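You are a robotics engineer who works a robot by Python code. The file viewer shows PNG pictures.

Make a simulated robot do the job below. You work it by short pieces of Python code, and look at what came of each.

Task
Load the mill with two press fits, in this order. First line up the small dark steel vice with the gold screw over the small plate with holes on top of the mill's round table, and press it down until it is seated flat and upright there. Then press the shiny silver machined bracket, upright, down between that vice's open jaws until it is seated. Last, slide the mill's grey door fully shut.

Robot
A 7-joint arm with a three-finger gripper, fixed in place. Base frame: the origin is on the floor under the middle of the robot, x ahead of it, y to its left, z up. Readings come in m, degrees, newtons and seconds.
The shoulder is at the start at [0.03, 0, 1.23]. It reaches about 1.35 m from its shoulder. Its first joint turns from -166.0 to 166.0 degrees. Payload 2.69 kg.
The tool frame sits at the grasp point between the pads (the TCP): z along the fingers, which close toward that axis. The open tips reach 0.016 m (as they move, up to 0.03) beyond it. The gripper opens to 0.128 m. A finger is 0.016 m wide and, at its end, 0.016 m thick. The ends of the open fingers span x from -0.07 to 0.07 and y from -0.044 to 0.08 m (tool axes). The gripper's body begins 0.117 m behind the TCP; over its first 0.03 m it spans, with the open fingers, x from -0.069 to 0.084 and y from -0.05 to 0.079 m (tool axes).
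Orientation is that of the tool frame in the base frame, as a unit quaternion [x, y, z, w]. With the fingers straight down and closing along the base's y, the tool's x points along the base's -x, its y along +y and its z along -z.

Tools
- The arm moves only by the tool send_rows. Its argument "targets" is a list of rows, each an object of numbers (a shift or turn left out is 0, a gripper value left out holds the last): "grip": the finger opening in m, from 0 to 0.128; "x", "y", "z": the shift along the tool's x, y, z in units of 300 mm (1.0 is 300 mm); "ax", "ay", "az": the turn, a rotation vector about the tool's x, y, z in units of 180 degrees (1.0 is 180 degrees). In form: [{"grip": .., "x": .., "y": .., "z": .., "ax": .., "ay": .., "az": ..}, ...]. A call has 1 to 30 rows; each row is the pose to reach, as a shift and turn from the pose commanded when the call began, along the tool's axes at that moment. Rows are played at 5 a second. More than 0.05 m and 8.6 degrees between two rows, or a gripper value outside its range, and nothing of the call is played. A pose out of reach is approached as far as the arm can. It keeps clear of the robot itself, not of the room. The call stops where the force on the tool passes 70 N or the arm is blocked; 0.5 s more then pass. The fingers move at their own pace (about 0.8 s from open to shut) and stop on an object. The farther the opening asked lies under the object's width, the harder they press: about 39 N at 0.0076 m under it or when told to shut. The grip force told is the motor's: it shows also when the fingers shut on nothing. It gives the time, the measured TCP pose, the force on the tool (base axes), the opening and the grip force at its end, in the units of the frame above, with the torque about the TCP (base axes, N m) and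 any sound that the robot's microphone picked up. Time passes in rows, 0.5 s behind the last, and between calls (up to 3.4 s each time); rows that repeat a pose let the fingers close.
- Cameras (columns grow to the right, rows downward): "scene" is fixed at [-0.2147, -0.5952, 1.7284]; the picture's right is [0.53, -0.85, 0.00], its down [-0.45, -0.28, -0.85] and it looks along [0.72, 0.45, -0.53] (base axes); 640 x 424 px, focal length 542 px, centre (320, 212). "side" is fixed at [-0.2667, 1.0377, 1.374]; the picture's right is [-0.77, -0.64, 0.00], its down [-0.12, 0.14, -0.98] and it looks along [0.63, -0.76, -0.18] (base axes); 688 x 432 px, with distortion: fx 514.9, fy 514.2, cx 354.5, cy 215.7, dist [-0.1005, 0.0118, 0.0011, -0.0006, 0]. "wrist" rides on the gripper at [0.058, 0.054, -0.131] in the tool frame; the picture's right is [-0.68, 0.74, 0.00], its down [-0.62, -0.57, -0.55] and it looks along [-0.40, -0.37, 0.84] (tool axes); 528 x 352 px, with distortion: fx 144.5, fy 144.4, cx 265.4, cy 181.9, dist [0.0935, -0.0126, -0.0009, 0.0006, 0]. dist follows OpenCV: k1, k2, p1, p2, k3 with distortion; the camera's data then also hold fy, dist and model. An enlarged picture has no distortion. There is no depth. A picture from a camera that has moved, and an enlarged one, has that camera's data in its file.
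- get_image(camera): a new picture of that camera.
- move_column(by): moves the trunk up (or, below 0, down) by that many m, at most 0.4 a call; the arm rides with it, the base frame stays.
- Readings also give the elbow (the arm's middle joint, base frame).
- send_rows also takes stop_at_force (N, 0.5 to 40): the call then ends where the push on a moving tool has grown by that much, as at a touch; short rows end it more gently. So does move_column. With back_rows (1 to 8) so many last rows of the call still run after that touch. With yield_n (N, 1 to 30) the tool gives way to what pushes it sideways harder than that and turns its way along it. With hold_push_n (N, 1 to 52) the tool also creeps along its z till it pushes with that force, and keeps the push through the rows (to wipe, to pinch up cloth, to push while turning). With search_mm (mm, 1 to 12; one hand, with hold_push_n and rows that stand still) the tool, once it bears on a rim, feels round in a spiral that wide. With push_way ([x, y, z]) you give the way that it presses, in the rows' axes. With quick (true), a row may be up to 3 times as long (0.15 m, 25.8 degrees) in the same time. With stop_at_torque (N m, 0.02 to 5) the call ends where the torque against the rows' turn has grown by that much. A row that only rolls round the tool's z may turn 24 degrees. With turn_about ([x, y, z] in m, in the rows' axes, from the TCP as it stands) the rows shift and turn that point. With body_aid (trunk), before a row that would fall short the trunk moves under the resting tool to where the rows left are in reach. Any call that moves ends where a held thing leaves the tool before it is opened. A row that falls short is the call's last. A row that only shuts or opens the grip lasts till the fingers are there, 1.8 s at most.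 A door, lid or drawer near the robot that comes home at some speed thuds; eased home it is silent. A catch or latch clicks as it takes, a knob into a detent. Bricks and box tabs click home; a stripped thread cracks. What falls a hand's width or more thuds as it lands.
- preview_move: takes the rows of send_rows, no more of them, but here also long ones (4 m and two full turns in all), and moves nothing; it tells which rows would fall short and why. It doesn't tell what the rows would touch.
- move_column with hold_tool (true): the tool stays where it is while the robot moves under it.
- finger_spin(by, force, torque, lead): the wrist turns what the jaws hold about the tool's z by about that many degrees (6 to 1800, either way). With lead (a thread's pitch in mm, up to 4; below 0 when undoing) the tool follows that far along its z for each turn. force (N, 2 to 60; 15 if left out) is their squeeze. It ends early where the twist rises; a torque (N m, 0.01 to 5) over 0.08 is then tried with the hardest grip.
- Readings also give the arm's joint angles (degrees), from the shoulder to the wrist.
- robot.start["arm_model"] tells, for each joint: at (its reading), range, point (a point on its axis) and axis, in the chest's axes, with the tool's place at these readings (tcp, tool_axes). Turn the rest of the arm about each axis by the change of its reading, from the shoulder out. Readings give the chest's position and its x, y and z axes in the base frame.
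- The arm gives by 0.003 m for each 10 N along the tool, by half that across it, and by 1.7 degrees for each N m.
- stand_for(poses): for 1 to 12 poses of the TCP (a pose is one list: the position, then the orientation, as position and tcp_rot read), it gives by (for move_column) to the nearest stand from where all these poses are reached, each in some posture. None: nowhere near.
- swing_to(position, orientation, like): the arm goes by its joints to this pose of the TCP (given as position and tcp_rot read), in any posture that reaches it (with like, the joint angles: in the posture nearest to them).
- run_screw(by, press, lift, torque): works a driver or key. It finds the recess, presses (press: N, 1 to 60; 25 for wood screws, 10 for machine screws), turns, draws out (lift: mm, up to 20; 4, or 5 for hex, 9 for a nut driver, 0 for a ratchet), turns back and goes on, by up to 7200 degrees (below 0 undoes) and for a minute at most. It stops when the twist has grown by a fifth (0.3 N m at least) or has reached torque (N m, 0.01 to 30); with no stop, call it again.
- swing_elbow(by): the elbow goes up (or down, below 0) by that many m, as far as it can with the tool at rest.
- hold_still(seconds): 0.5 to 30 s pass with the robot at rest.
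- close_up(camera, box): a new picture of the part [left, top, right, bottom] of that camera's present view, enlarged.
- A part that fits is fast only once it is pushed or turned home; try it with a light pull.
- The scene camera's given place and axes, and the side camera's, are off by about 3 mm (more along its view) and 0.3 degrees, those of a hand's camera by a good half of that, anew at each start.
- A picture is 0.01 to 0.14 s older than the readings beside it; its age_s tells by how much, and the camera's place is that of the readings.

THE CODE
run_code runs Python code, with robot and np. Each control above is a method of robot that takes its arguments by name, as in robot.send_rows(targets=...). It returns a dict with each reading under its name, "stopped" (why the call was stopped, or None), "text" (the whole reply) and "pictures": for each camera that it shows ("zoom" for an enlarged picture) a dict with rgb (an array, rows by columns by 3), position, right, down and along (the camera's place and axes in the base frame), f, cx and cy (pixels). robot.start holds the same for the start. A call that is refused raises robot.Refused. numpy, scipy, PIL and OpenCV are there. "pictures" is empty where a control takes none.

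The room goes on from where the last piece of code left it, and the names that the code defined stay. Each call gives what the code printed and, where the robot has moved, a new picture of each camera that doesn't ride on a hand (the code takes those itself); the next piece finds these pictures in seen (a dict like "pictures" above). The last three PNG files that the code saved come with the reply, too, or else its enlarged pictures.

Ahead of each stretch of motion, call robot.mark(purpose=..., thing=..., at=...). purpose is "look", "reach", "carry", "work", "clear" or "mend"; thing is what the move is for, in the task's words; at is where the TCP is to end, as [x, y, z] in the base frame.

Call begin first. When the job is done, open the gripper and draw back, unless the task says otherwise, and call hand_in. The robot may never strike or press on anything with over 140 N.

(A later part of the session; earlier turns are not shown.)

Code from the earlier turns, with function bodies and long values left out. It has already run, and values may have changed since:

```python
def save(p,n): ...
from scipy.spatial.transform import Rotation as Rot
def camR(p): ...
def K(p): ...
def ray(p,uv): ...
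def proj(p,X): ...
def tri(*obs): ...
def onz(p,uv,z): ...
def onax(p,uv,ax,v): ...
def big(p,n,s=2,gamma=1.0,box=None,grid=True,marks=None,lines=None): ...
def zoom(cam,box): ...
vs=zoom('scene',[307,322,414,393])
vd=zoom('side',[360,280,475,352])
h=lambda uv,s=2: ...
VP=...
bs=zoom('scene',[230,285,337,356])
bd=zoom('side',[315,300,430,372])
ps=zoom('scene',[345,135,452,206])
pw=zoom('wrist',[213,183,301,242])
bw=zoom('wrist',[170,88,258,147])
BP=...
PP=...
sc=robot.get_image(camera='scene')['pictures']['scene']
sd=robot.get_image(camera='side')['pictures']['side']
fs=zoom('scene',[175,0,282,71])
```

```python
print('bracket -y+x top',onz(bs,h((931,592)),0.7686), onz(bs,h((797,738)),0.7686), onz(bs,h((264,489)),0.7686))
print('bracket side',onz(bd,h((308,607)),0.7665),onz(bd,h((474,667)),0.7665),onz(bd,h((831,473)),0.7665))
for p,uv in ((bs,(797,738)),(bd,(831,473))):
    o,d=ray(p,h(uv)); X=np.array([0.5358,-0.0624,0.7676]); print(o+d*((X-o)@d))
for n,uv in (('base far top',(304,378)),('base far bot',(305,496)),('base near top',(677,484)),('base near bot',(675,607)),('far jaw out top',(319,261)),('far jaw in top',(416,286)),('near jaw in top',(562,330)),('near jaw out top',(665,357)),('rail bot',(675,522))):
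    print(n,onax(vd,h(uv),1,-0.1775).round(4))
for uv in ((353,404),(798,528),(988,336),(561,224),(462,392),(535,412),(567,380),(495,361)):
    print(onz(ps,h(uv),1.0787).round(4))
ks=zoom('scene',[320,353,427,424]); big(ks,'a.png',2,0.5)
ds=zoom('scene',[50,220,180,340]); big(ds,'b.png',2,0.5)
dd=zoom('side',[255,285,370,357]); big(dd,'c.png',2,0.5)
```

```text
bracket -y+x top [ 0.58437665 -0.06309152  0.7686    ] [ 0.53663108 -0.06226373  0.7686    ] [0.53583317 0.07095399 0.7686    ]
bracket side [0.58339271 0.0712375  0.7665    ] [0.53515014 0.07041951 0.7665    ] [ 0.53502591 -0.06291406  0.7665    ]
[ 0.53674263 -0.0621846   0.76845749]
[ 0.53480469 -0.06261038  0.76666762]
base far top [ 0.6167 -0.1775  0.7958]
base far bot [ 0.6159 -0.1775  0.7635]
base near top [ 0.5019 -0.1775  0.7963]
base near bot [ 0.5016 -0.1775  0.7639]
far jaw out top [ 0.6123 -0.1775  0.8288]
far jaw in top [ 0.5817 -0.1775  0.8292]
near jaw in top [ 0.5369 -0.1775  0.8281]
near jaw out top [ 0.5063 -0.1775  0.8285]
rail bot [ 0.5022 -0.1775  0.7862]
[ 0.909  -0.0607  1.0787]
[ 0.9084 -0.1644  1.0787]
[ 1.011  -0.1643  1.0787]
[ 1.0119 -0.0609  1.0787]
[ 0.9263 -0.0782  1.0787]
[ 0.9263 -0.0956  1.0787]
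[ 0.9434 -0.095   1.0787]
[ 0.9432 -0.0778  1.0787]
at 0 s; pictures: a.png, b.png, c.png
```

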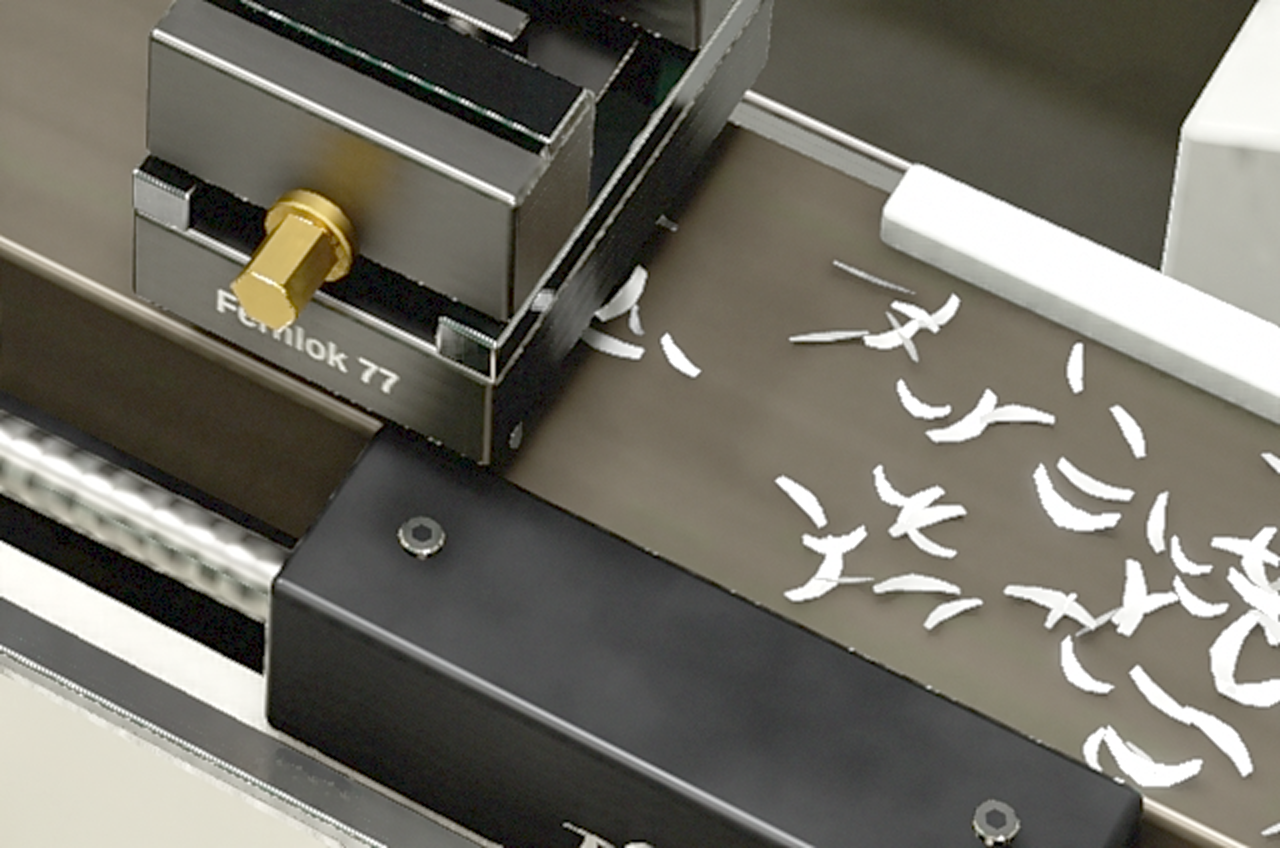

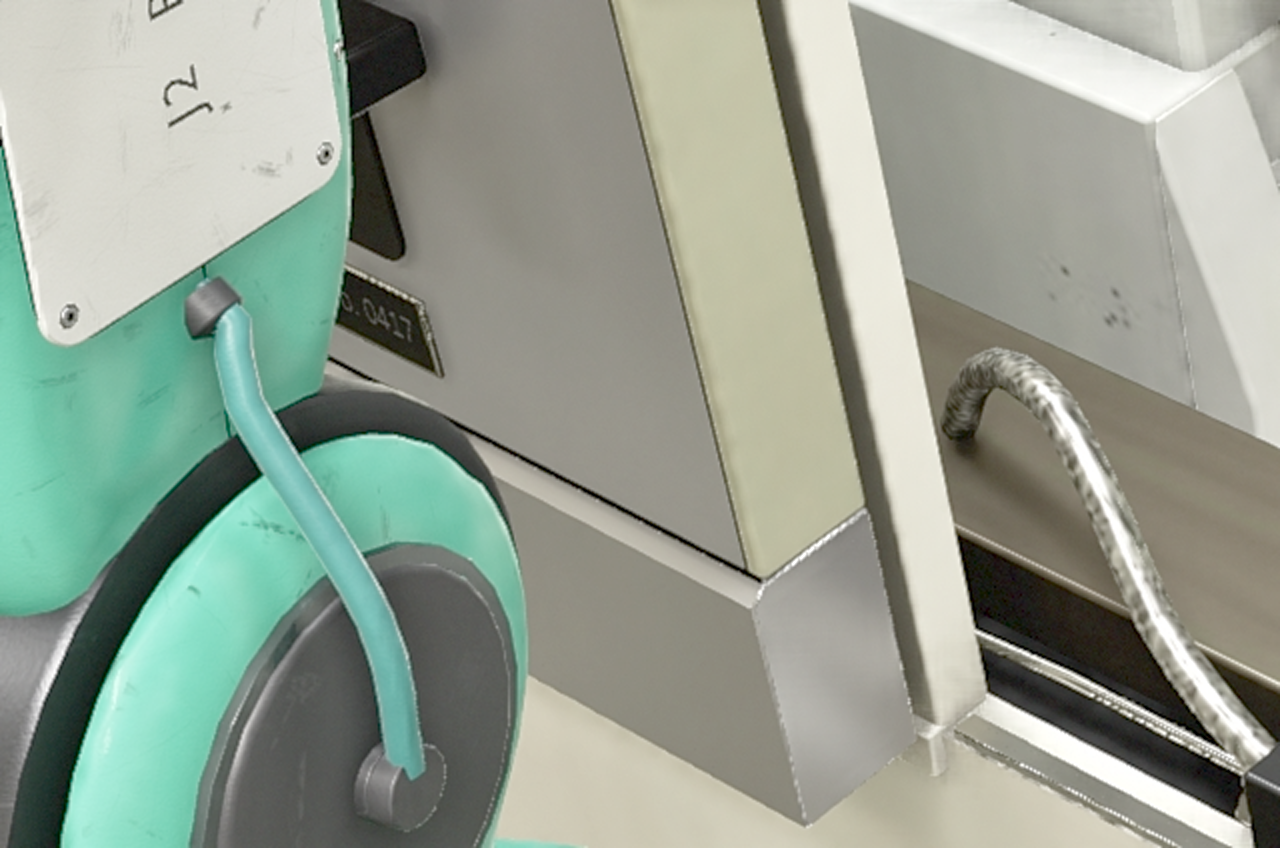

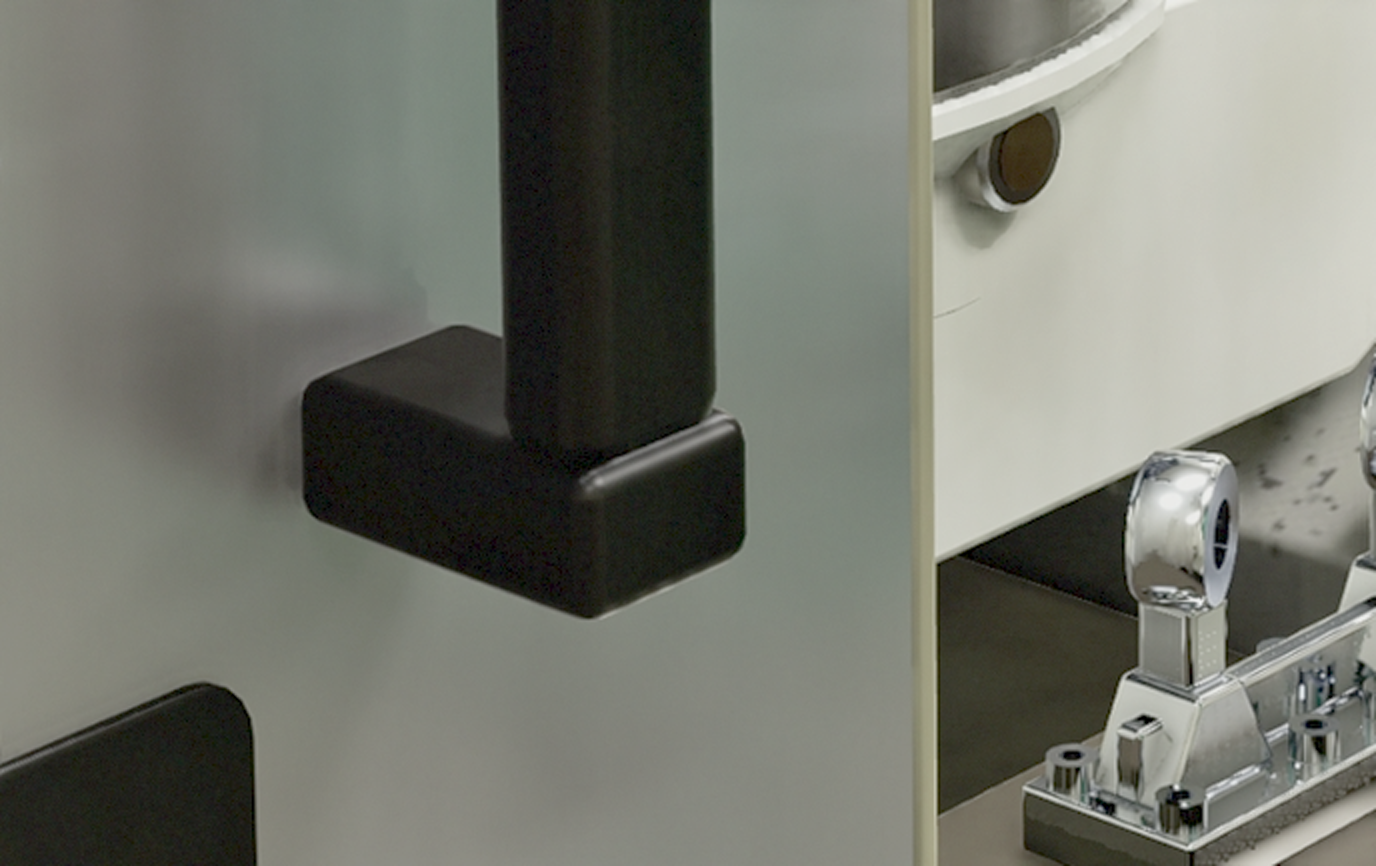

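```python
print('block screw',tri((ks,h((421,534))),(vd,h((882,551)))))
print('block corner',tri((ks,h((277,582))),(vd,h((918,606)))))
print('label corner',tri((ds,h((423,301))),(sd,h((553,781)))), tri((ds,h((443,377))),(sd,h((554,809)))))
print('standoff',tri((ds,h((413,22))),(dd,h((458,323)))))
print('door corner',tri((ds,h((752,607))),(sd,h((671,782)))))
for uv in ((326,640),(985,846),(1100,420),(1210,10)): print(onax(sc,h(uv),0,0.46))
state=dict(robot.start)
def pose(r=None):
    r=r or state
    return np.array(r['position'],float),Rot.from_quat(r['tcp_rot'])
cmd=[np.array(robot.start['position'],float),Rot.from_quat(robot.start['tcp_rot'])]
RD=Rot.from_quat([0,1,0,0])
def yawR(d): return Rot.from_euler('z',d,degrees=True)*RD
def mkrows(P,Rs,G=None,frm=None):
    p0,R0=frm or cmd; rows=[]
    for i,(p,R) in enumerate(zip(P,Rs)):
        d=R0.inv().apply(np.array(p)-p0)/0.3; a=(R0.inv()*R).as_rotvec()/np.pi
        row=dict(x=float(d[0]),y=float(d[1]),z=float(d[2]),ax=float(a[0]),ay=float(a[1]),az=float(a[2]))
        if G is not None and G[i] is not None: row['grip']=float(G[i])
        rows.append(row)
    return rows
from scipy.spatial.transform import Slerp
from scipy.special import comb
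def bez(ctrl,R1=None,step=0.04,astep=7,g=None,frm=None,rspan=(0,1),nmin=3):
    p0,R0=frm or cmd; R1=R0 if R1 is None else R1
    C=np.array([p0]+[np.array(c,float) for c in ctrl]); n=len(C)-1
    t=np.linspace(0,1,400)
    B=sum(comb(n,i)*(t**i*(1-t)**(n-i))[:,None]*C[i] for i in range(n+1))
    s=np.r_[0,np.cumsum(np.linalg.norm(np.diff(B,axis=0),axis=1))]; L=max(s[-1],1e-9)
    ang=np.degrees((R0.inv()*R1).magnitude())/(rspan[1]-rspan[0])
    N=max(nmin,int(np.ceil(max(L/step,ang/astep)/0.75)))
    u=np.arange(1,N+1)/N; a=0.25; v=1/(1-a)
    e=np.where(u<a,v*u*u/(2*a),np.where(u>1-a,1-v*(1-u)**2/(2*a),v*(u-a/2)))
    P=np.stack([np.interp(e*L,s,B[:,k]) for k in range(3)],1)
    sl=Slerp([0,1],Rot.concatenate([R0,R1]))
    Rs=[sl(float(np.clip((x-rspan[0])/(rspan[1]-rspan[0]),0,1))) for x in e]
    return list(P),Rs,[g]*N
def show(r):
    p,R=pose(r)
    print('t',r['clock'],'pos',p,'rot vs down',np.degrees((R*RD.inv()).as_rotvec()).round(2),'F',r['wrist_force'],'T',r['torque'],'gap',r['finger_gap'],'gf',r['gripper_force'],'q',r['joint angles'],'elbow',r['elbow'],'chest',r['chest position'][2],'STOP',r['stopped'])
def play(P,Rs,G=None,**kw):
    global state
    r=robot.send_rows(targets=mkrows(P,Rs,G),**kw); state=r
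    if r['stopped'] or any(k in kw for k in ('yield_n','hold_push_n')): cmd[:]=pose(r)
    else: cmd[:]=[np.array(P[-1]),Rs[-1]]
    show(r)
    known=('clock','position','tcp_rot','wrist_force','torque','finger_gap','gripper_force','joint angles','elbow','trunk','chest')
    for l in r['text'].split('\n'):
        if not l.startswith(known): print('  >',l)
    return r
P,Rs,G=bez([[0.66,-0.1,1.33],[0.562,-0.2,1.15],[0.562,-0.231,0.90]],step=0.045)
print(len(P)); print(robot.preview_move(targets=mkrows(P+[[0.562,-0.231,0.79]],Rs+[RD]))['text'])
print(robot.stand_for(poses=[[0.562,-0.231,0.79,0,1,0,0],[0.9626,-0.128,1.1,0,1,0,0],[0.9626,-0.128,1.25,0,1,0,0],[0.56,0,0.77,0,1,0,0]])['text'])
```

```text
block screw (array([ 0.48556919, -0.24886355,  0.76076383]), [0.0009, 0.0009])
block corner (array([ 0.46446601, -0.23086762,  0.75768438]), [0.0012, 0.0012])
label corner (array([0.38767312, 0.47402719, 0.89599271]), [0.0029, 0.0029]) (array([0.3874277 , 0.4728251 , 0.86510315]), [0.0008, 0.0008])
standoff (array([0.38606426, 0.42755738, 1.03298249]), [0.0014, 0.0014])
door corner (array([0.38306024, 0.3190772 , 0.829873  ]), [0.0029, 0.0029])
[0.46       0.30993256 0.7305436 ]
[ 0.46       -0.53122573  0.90809332]
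[ 0.46       -0.53224471  1.34906653]
[ 0.46       -0.53251457  1.6066407 ]
22
every row is in reach
by: 0.1
at 0 s; pictures: scene, side
```

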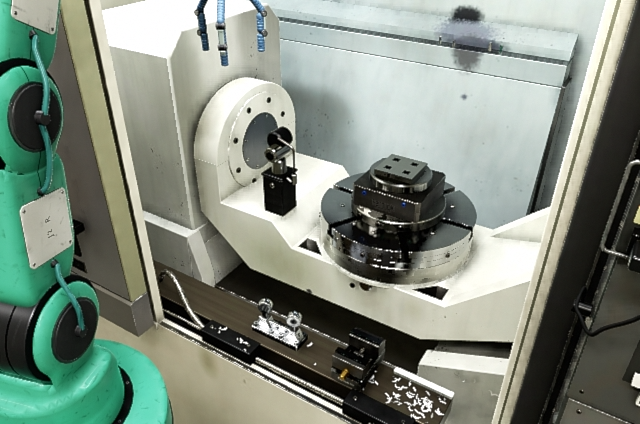

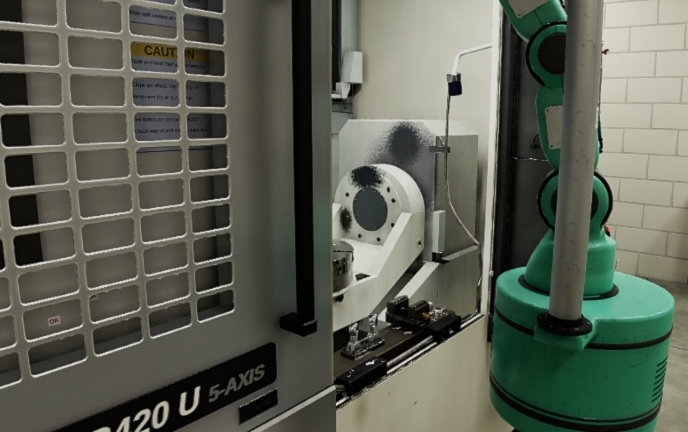

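```python
for p in [[0.562,-0.231,0.79],[0.9626,-0.128,1.1],[0.9626,-0.128,1.25],[0.56,0,0.77],[0.56,0,0.78],[0.56,0,0.79],[0.55,0,0.78],[0.575,0,0.78]]:
    print(p,robot.stand_for(poses=[p+[0,1,0,0]])['text'],'|',robot.preview_move(targets=mkrows([p],[RD]))['text'])
AM=robot.start['arm_model']
def fk(q,chestz=1.2303):
    T=np.eye(4); pts=[]
    for i in range(7):
        a=np.array(AM['axis'][i]);a=a/np.linalg.norm(a);p=np.array(AM['point'][i])
        pts.append((T@np.r_[p,1])[:3])
        R=Rot.from_rotvec(a*np.radians(q[i]-AM['at'][i])).as_matrix()
        M=np.eye(4);M[:3,:3]=R;M[:3,3]=p-R@p;T=T@M
    o=np.array([0,-0.0006,chestz])
    return (T@np.r_[AM['tcp'],1])[:3]+o,Rot.from_matrix(T[:3,:3]@np.array(AM['tool_axes']).T),np.array(pts)+o
print(fk([0]*7)[2].round(3),fk([0]*7)[0])
```

```text
[0.562, -0.231, 0.79] by: 0.0 | every row is in reach
[0.9626, -0.128, 1.1] by: 0.1 | every row is in reach
[0.9626, -0.128, 1.25] by: 0.1 | every row is in reach
[0.56, 0, 0.77] by: 0.0 | every row is in reach
[0.56, 0, 0.78] by: 0.0 | every row is in reach
[0.56, 0, 0.79] by: 0.0 | every row is in reach
[0.55, 0, 0.78] by: 0.0 | every row is in reach
[0.575, 0, 0.78] by: 0.0 | every row is in reach
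[[ 3.000e-02 -1.000e-03  1.053e+00]
 [ 3.000e-02 -1.000e-03  1.231e+00]
 [ 3.000e-02 -1.000e-03  1.506e+00]
 [ 7.500e-02 -1.000e-03  1.782e+00]
 [ 3.000e-02 -1.000e-03  1.945e+00]
 [ 3.000e-02 -1.000e-03  2.291e+00]
 [ 3.000e-02 -1.000e-03  2.361e+00]] [ 2.97962207e-02 -7.25139750e-04  2.57058554e+00]
at 0 s; pictures: scene, side
```

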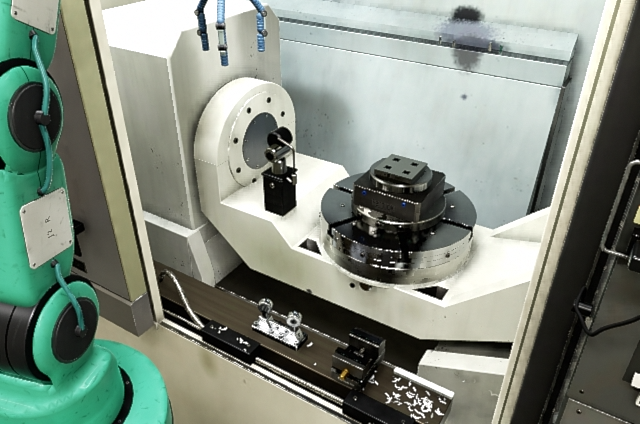

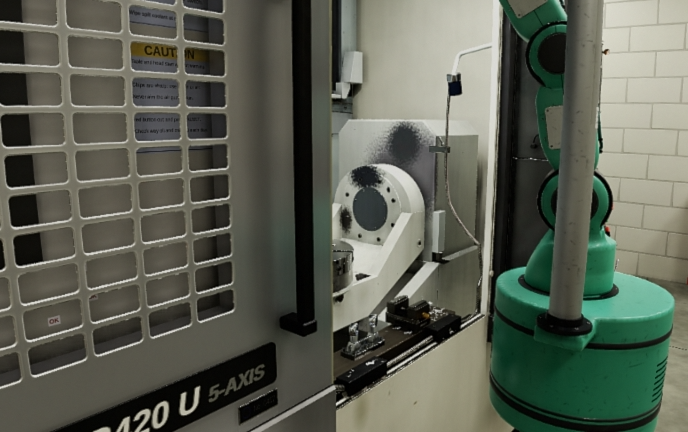

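```python
robot.mark(purpose='reach',thing='small dark steel vice',at=[0.561,-0.232,0.795])
P,Rs,G=bez([[0.66,-0.1,1.33],[0.561,-0.232,1.15],[0.561,-0.232,0.875]],step=0.045)
r=play(P,Rs,G)
st1=dict(state)
w1=robot.get_image(camera='wrist')['pictures']['wrist']; big(w1,'a.png',2.5,0.7)
print({k:v for k,v in w1.items() if k!='rgb'})
print(proj(sc,[[0.561,-0.232,0.86]]),proj(sd,[[0.561,-0.232,0.86]]))
vs1=zoom('scene',[305,290,425,370]); vd1=zoom('side',[355,255,470,327])
big(vs1,'b.png',2,0.6); big(vd1,'c.png',2,0.6)
```

```text
t 5.1 pos [ 0.5593 -0.2299  0.8747] rot vs down [0. 0. 0.] F [-0.1, -1.0, 0.9] T [-0.03, 0.0, 0.02] gap 0.1281 gf 0.1 q [23.5, 17.3, 39.7, 100.0, 0.0, 23.0, -23.5] elbow [0.3411, -0.1361, 1.605] chest 1.2303 STOP None
  > joints allow a turn about the tool's z of: [190.0, -140.0]
{'position': array([ 0.5018, -0.178 ,  1.0045]), 'right': array([ 0.6774,  0.7356, -0.0013]), 'down': array([ 0.6158, -0.5661,  0.548 ]), 'along': array([ 0.4024, -0.372 , -0.8365]), 'f': 144.5, 'cx': 265.4, 'cy': 181.9, 'fy': 144.4, 'dist': array([ 0.0935, -0.0126, -0.0009,  0.0006,  0.    ]), 'model': 'radial', 'age_s': 0.085}
[[366.45913966 340.40870746]] [[410.95490919 291.27984125]]
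at 5 s; pictures: scene, side, a.png, b.png, c.png
```

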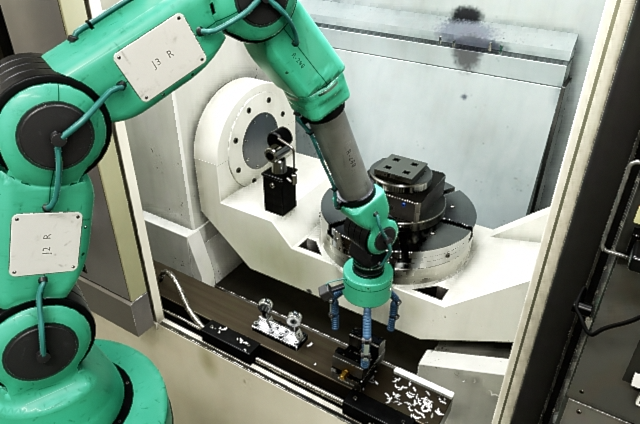

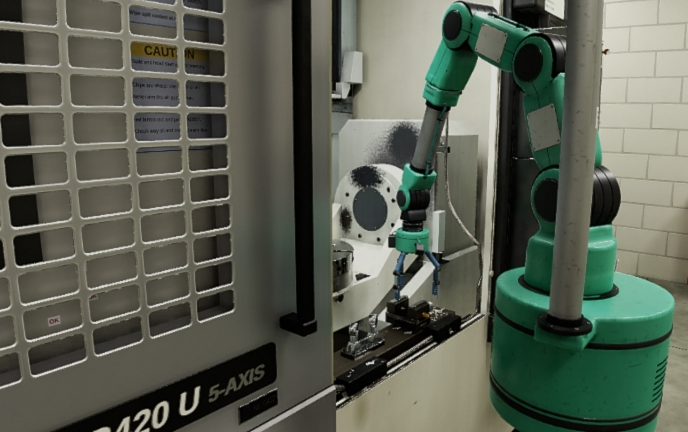

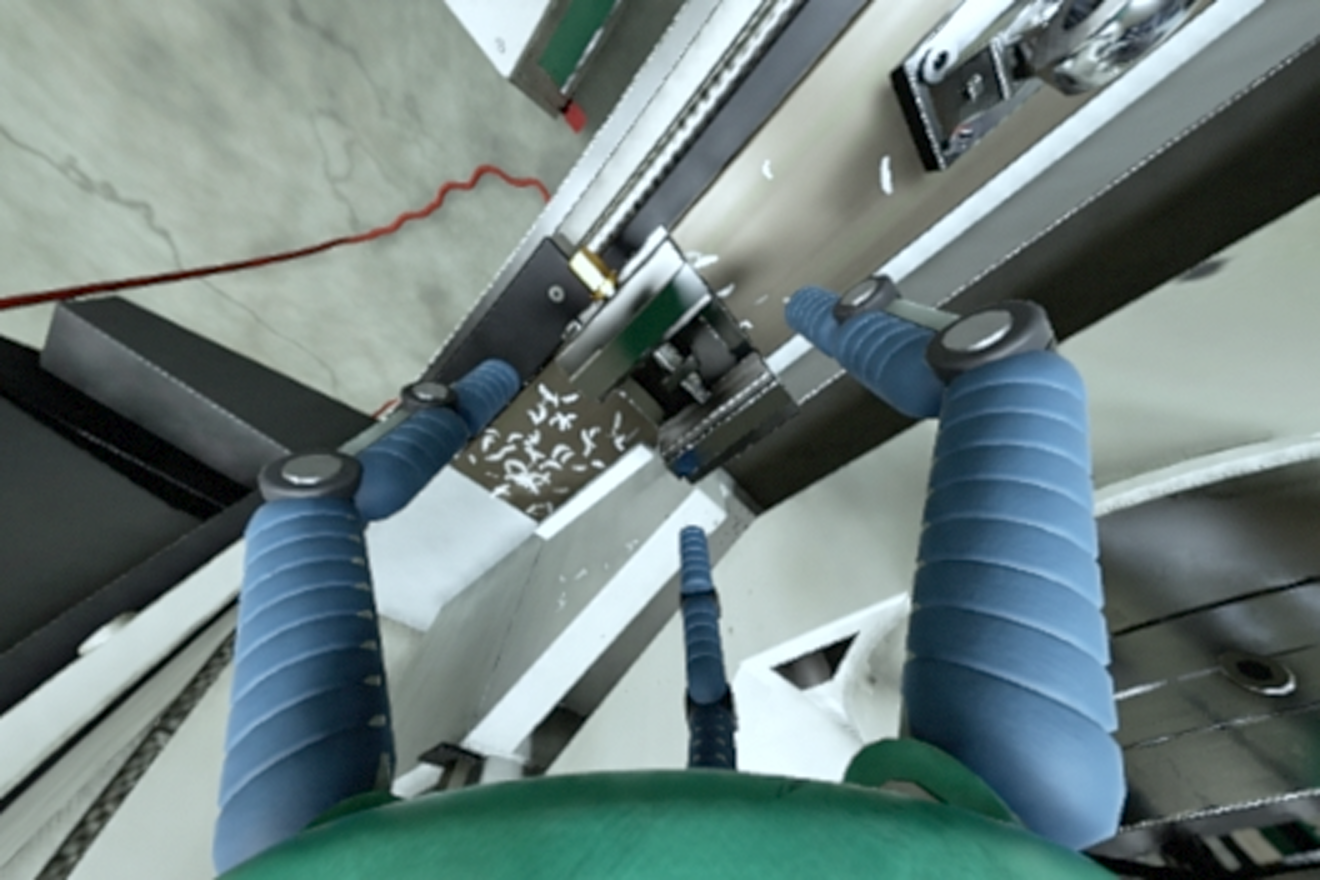

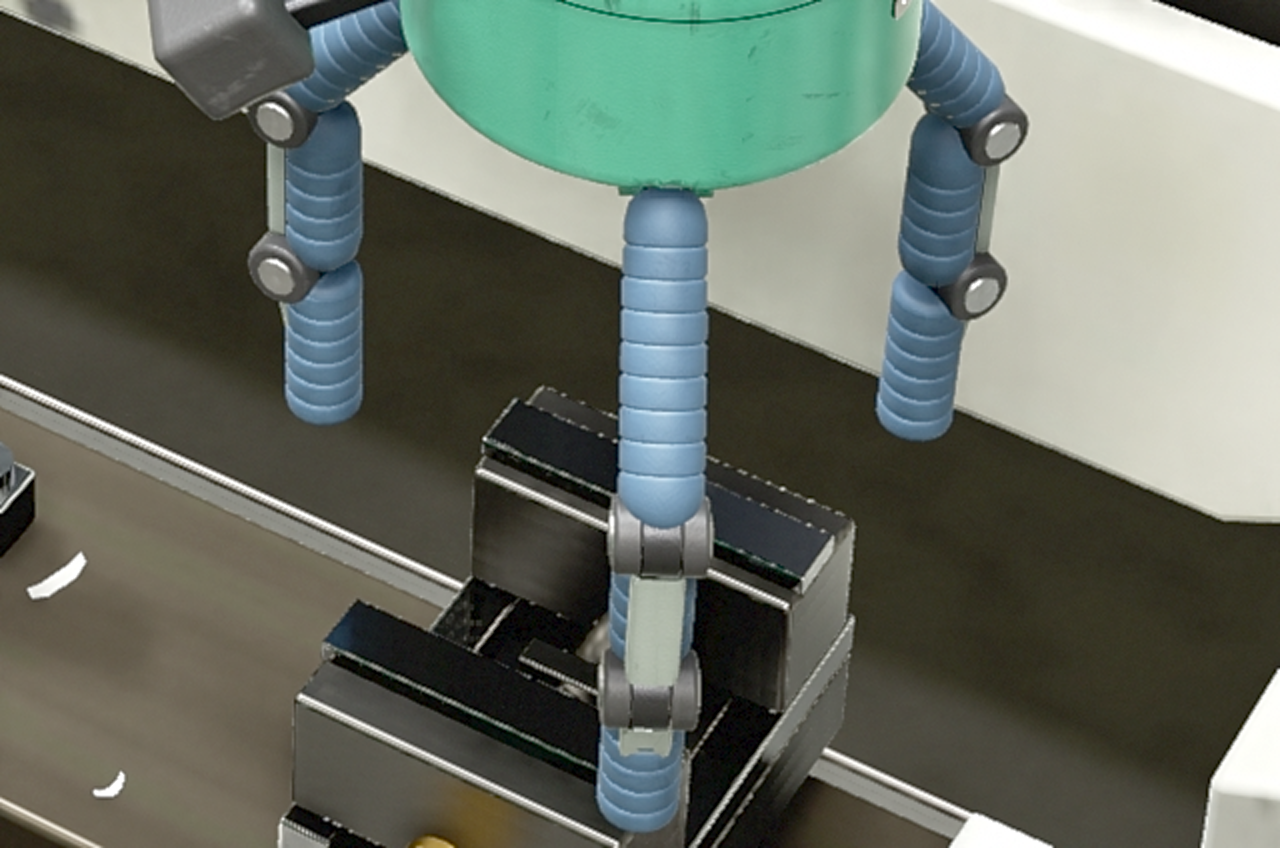

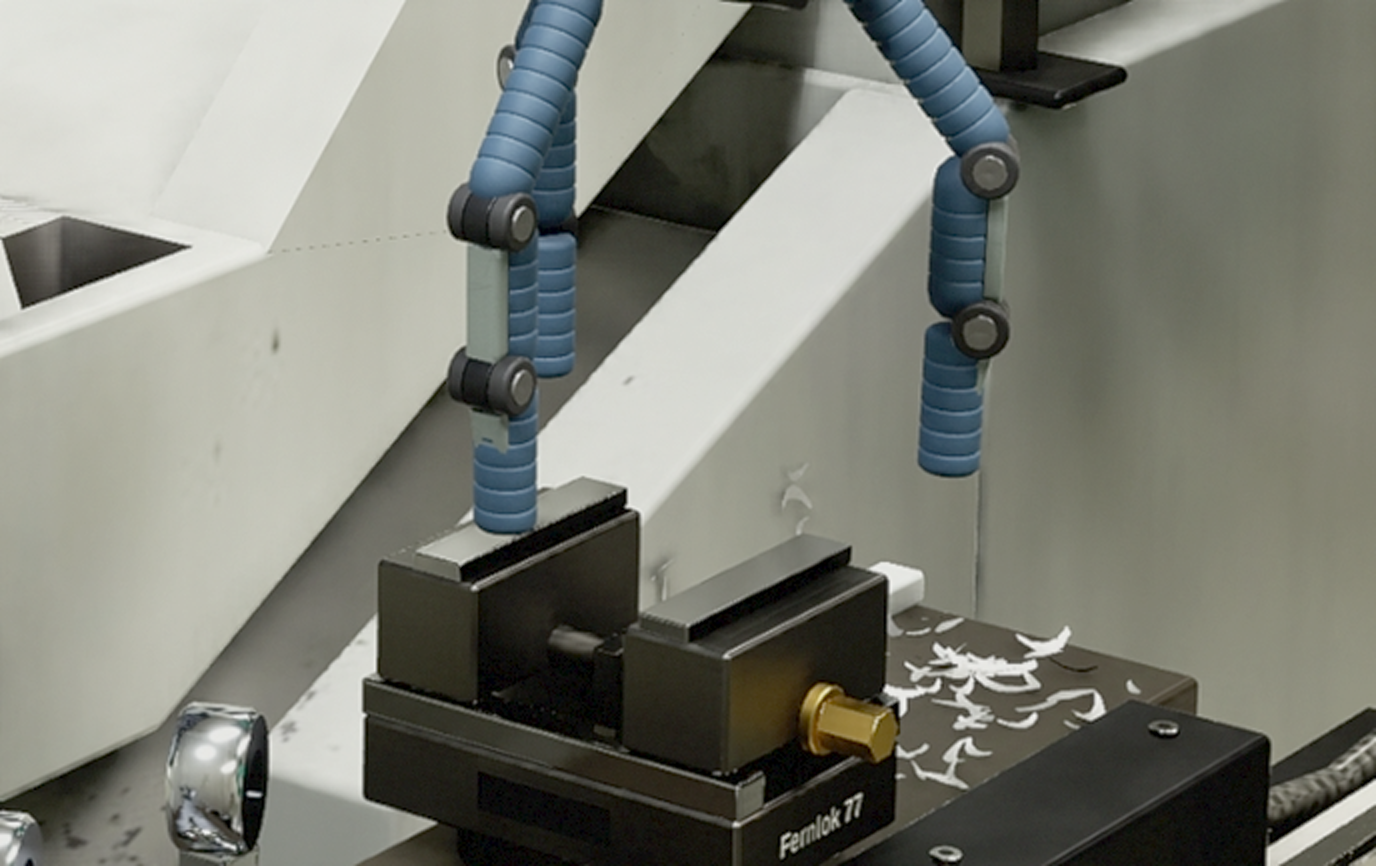

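```python
FT={'s':((324,400),(505,525)),'+x':((915,416),(546,370)),'-x':((637,803),(949,468))}
Xs=[]
for k,(a,b) in FT.items():
    X,e=tri((vs1,h(a)),(vd1,h(b)));print(k,X.round(4),e);Xs.append(X)
print(np.mean(Xs,0), fk(state['joint angles'])[0], state['chest position'])
vw1=zoom('wrist',[180,80,360,200]); big(vw1,'a.png',2.5,0.6)
print({k:v for k,v in vw1.items() if k!='rgb'})
bw1=zoom('wrist',[340,0,490,90]); big(bw1,'b.png',2.5,0.8)
```

```text
s [ 0.558  -0.1542  0.8584] [0.0013, 0.0013]
+x [ 0.6202 -0.2623  0.858 ] [0.0013, 0.0013]
-x [ 0.4956 -0.262   0.8581] [0.0013, 0.0013]
[ 0.5579156  -0.22615458  0.85819572] [ 0.5598839  -0.23104938  0.87528816] [-0.0001, -0.0007, 1.2303]
{'position': array([ 0.5018, -0.178 ,  1.0045]), 'right': array([ 0.6774,  0.7356, -0.0013]), 'down': array([ 0.6158, -0.5661,  0.548 ]), 'along': array([ 0.4024, -0.372 , -0.8365]), 'f': 438.3, 'cx': 251.3, 'cy': 297.8, 'age_s': 0.085}
at 5 s; pictures: a.png, b.png
```

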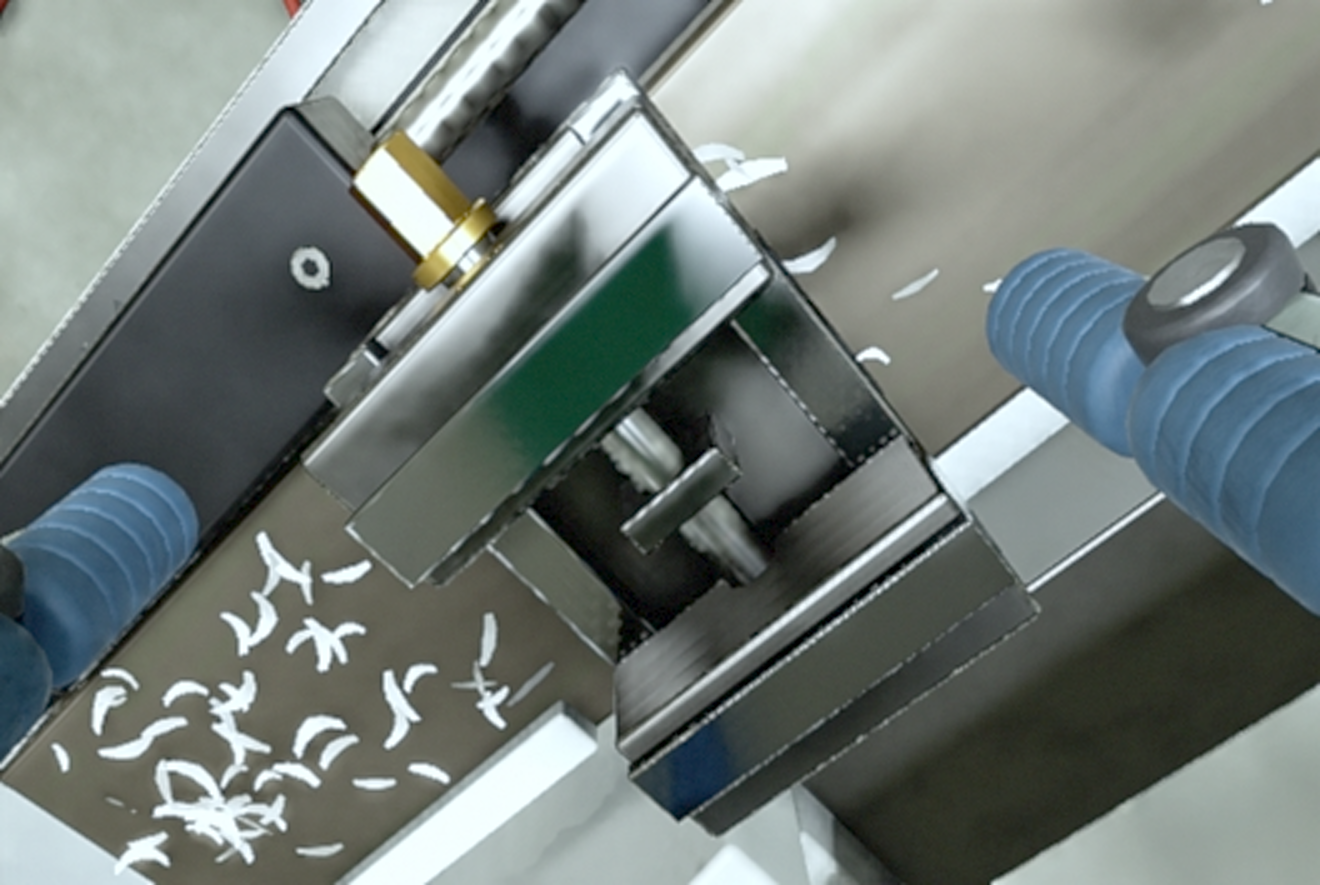

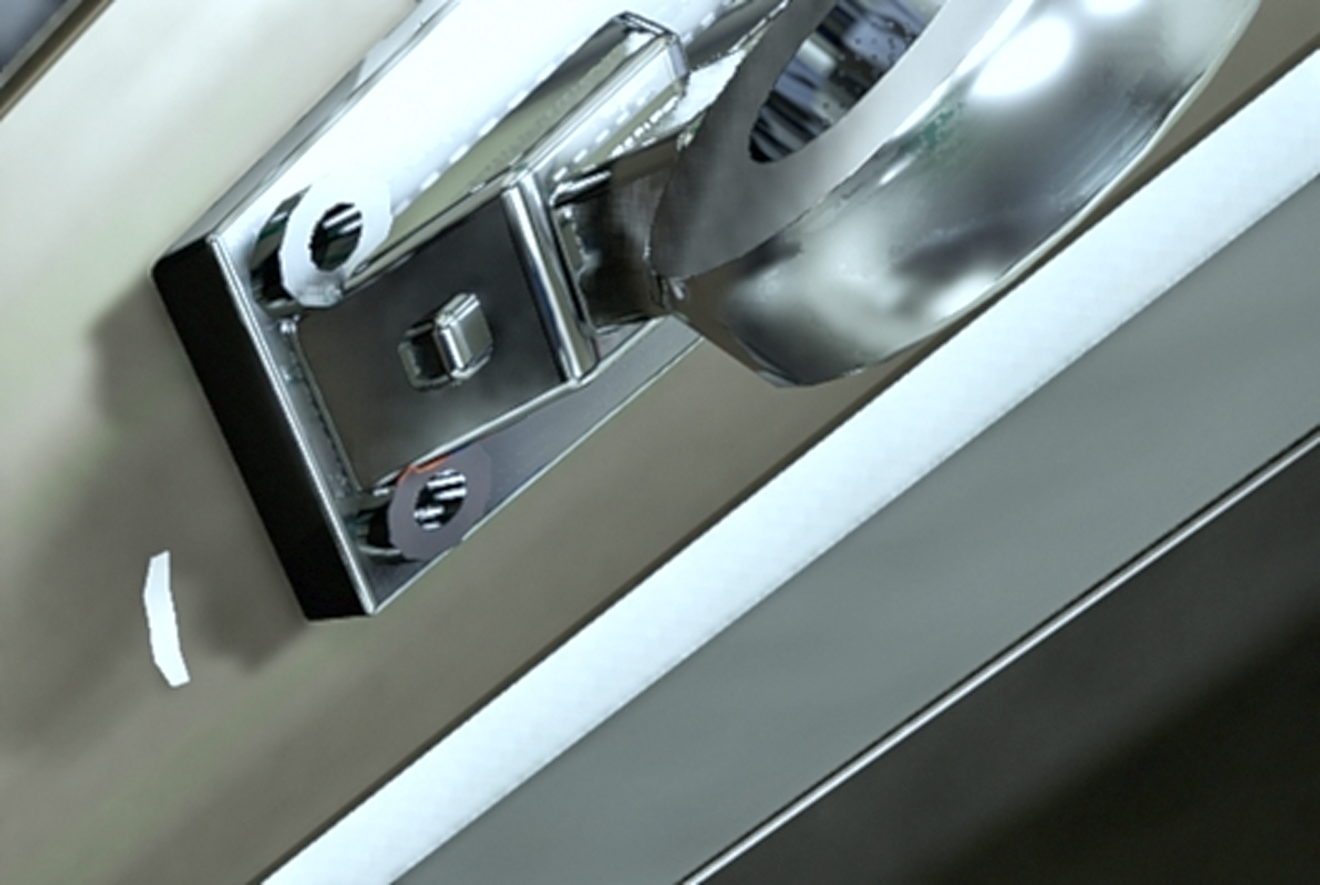

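```python
tgt=cmd[0]+[0.0023,-0.005,-0.079]
robot.mark(purpose='reach',thing='small dark steel vice',at=[0.562,-0.2355,0.796])
P,Rs,G=bez([tgt+[0,0,0.06],tgt+[0,0,0.04],tgt],step=0.022)
P+= [P[-1]]*4; Rs+=[Rs[-1]]*4; G+=[0.112,0.095,0.095,0.095]
r=play(P,Rs,G)
st2=dict(state)
vs2=zoom('scene',[307,322,414,393]); vd2=zoom('side',[360,280,475,352]); vw2=zoom('wrist',[150,60,390,270])
big(vs2,'a.png',2,0.6); big(vd2,'b.png',2,0.6); big(vw2,'c.png',2.5,0.6)
```

```text
t 8.0 pos [ 0.5624 -0.2355  0.7965] rot vs down [0.11 0.34 0.11] F [-3.4, 2.0, 4.7] T [1.4, -0.71, 0.36] gap 0.108 gf 39.1 q [23.9, 24.6, 42.3, 95.4, 0.0, 17.9, -24.1] elbow [0.3823, -0.1549, 1.5478] chest 1.2302 STOP None
  > mean force: [-0.01, -1.37, 1.51]
  > joints allow a turn about the tool's z of: [190.0, -140.0]
at 8 s; pictures: scene, side, a.png, b.png, c.png
```

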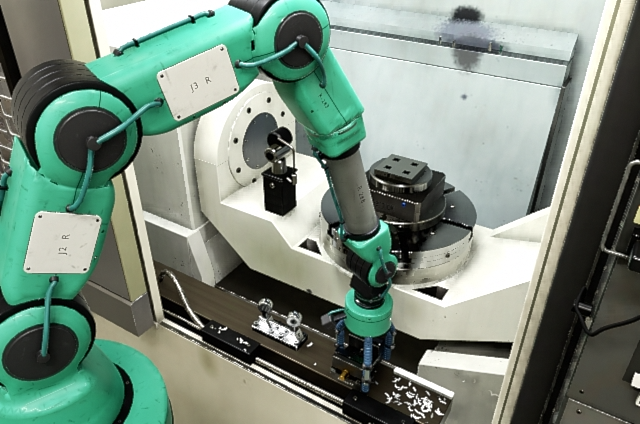

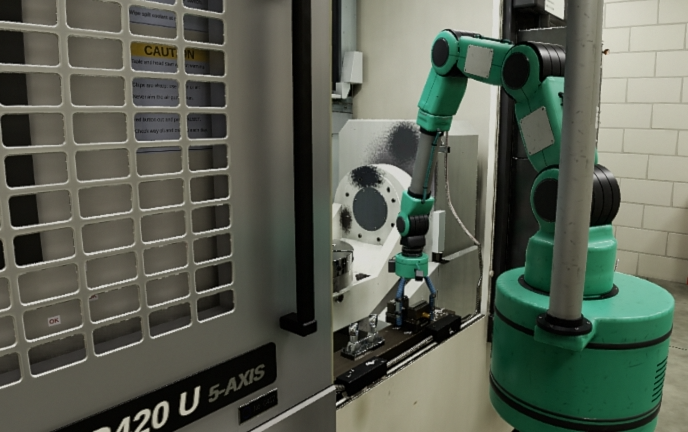

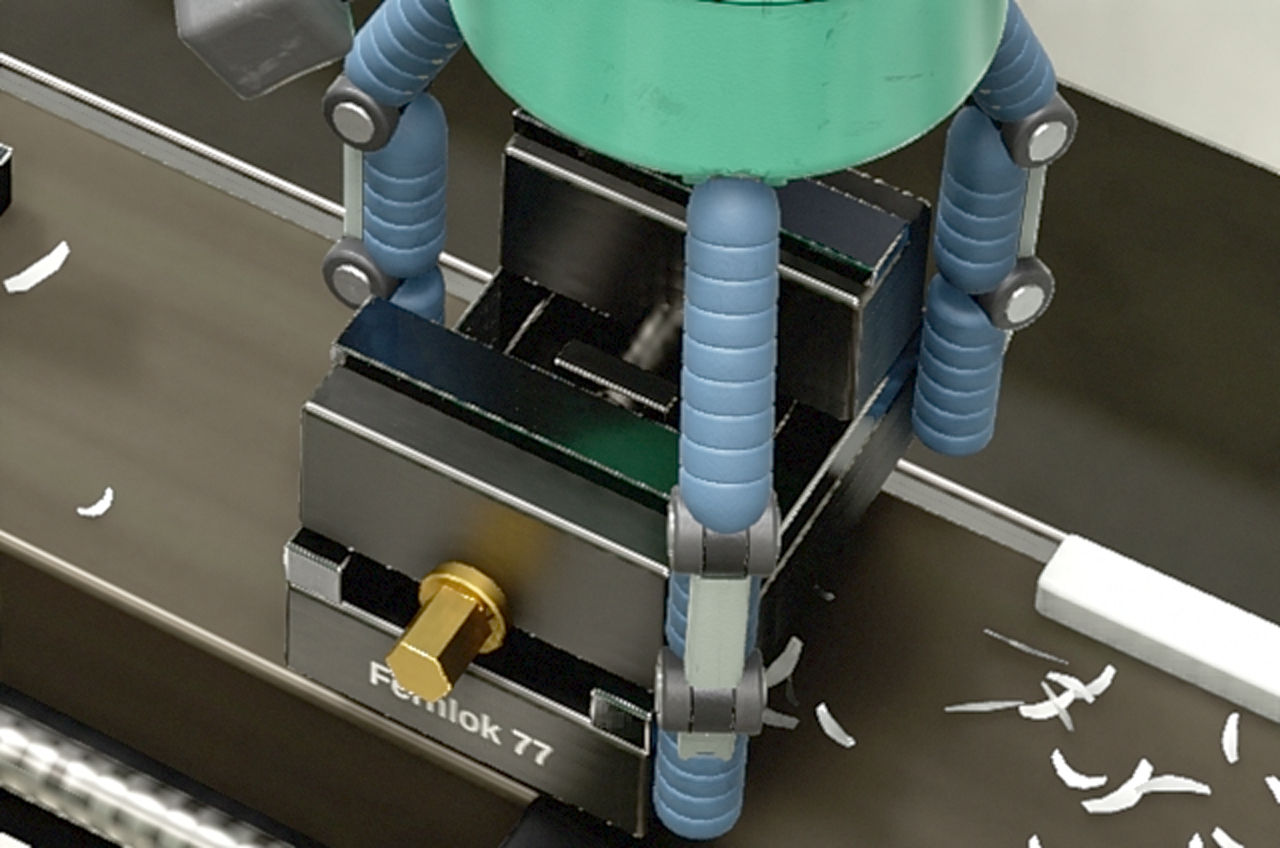

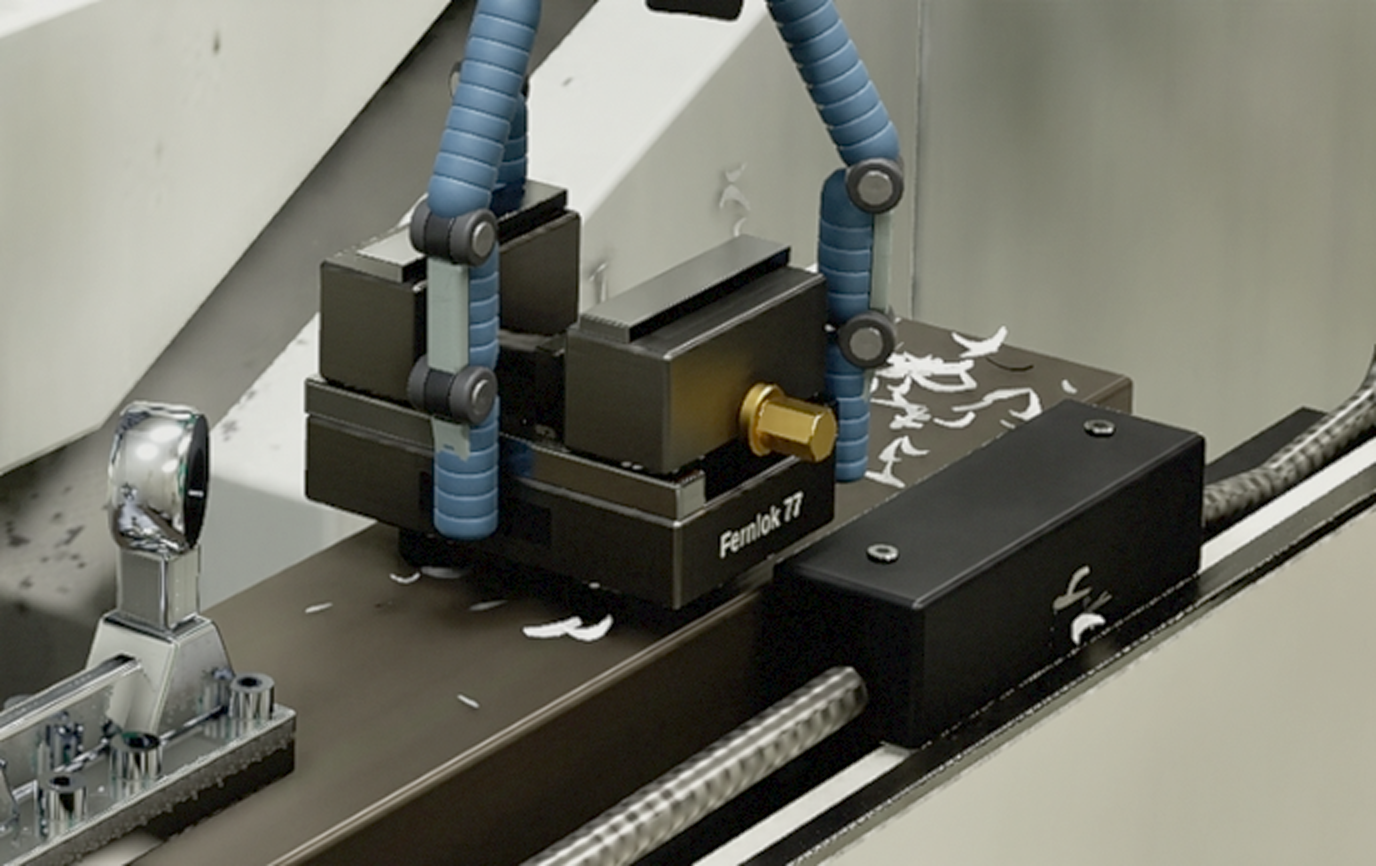

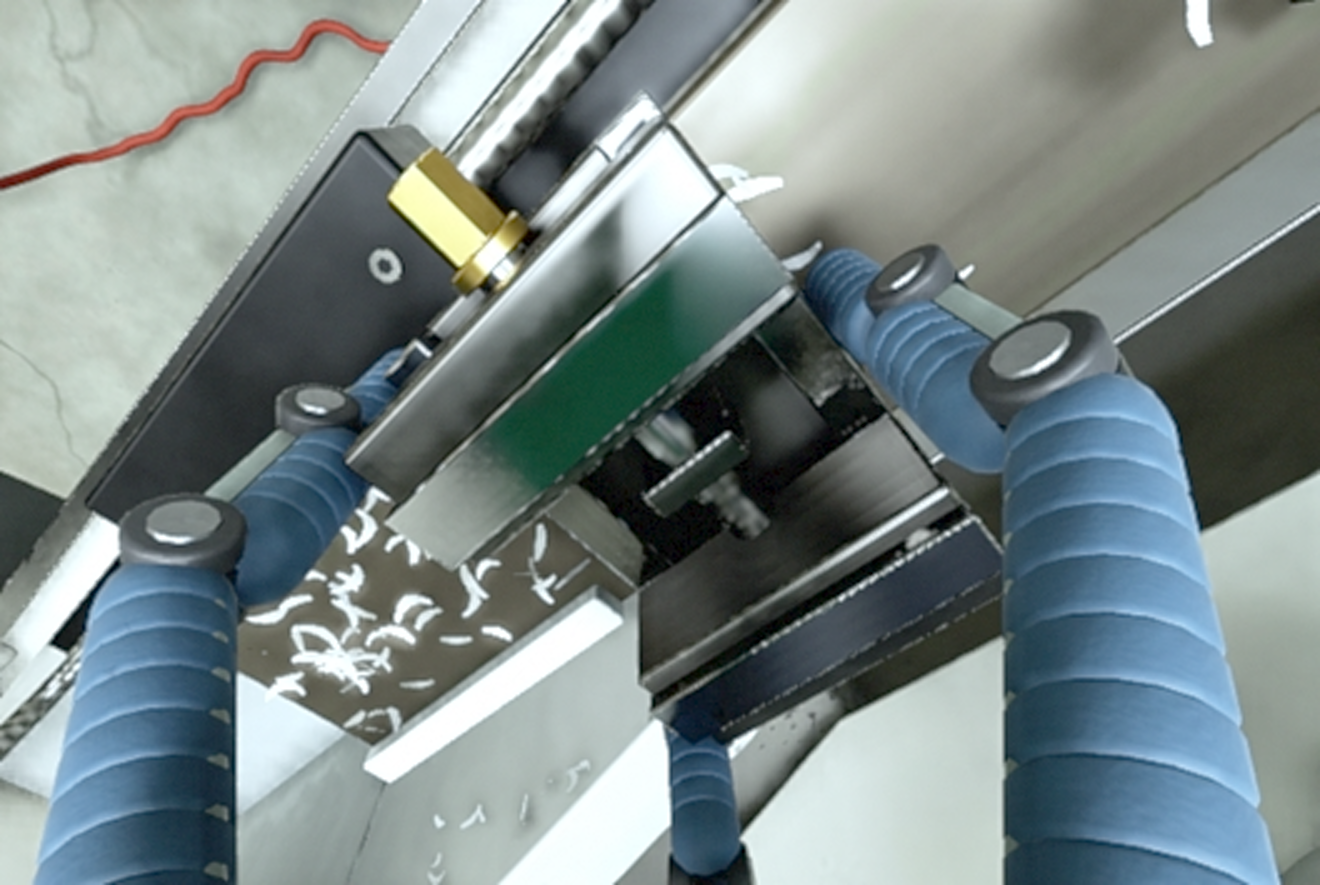

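```python
robot.mark(purpose='carry',thing='small dark steel vice',at=[0.965,-0.131,1.14])
P,Rs,G=bez([cmd[0]+[0,0,0.04]],step=0.012)
r=play(P,Rs,G)
vw3=zoom('wrist',[150,60,390,270]); vd3=zoom('side',[360,270,475,342])
big(vd3,'b.png',2,0.5); big(vw3,'c.png',2.5,0.6)
```

```text
t 9.7 pos [ 0.5626 -0.2365  0.8357] rot vs down [-0.11  0.11 -0.11] F [0.2, 1.0, -25.3] T [-0.37, -0.04, 0.0] gap 0.1076 gf 38.7 q [23.8, 20.9, 41.1, 97.7, -0.4, 20.5, -23.4] elbow [0.3602, -0.1454, 1.5779] chest 1.2296 STOP None
  > joints allow a turn about the tool's z of: [190.0, -140.0]
at 10 s; pictures: scene, side, b.png, c.png
```

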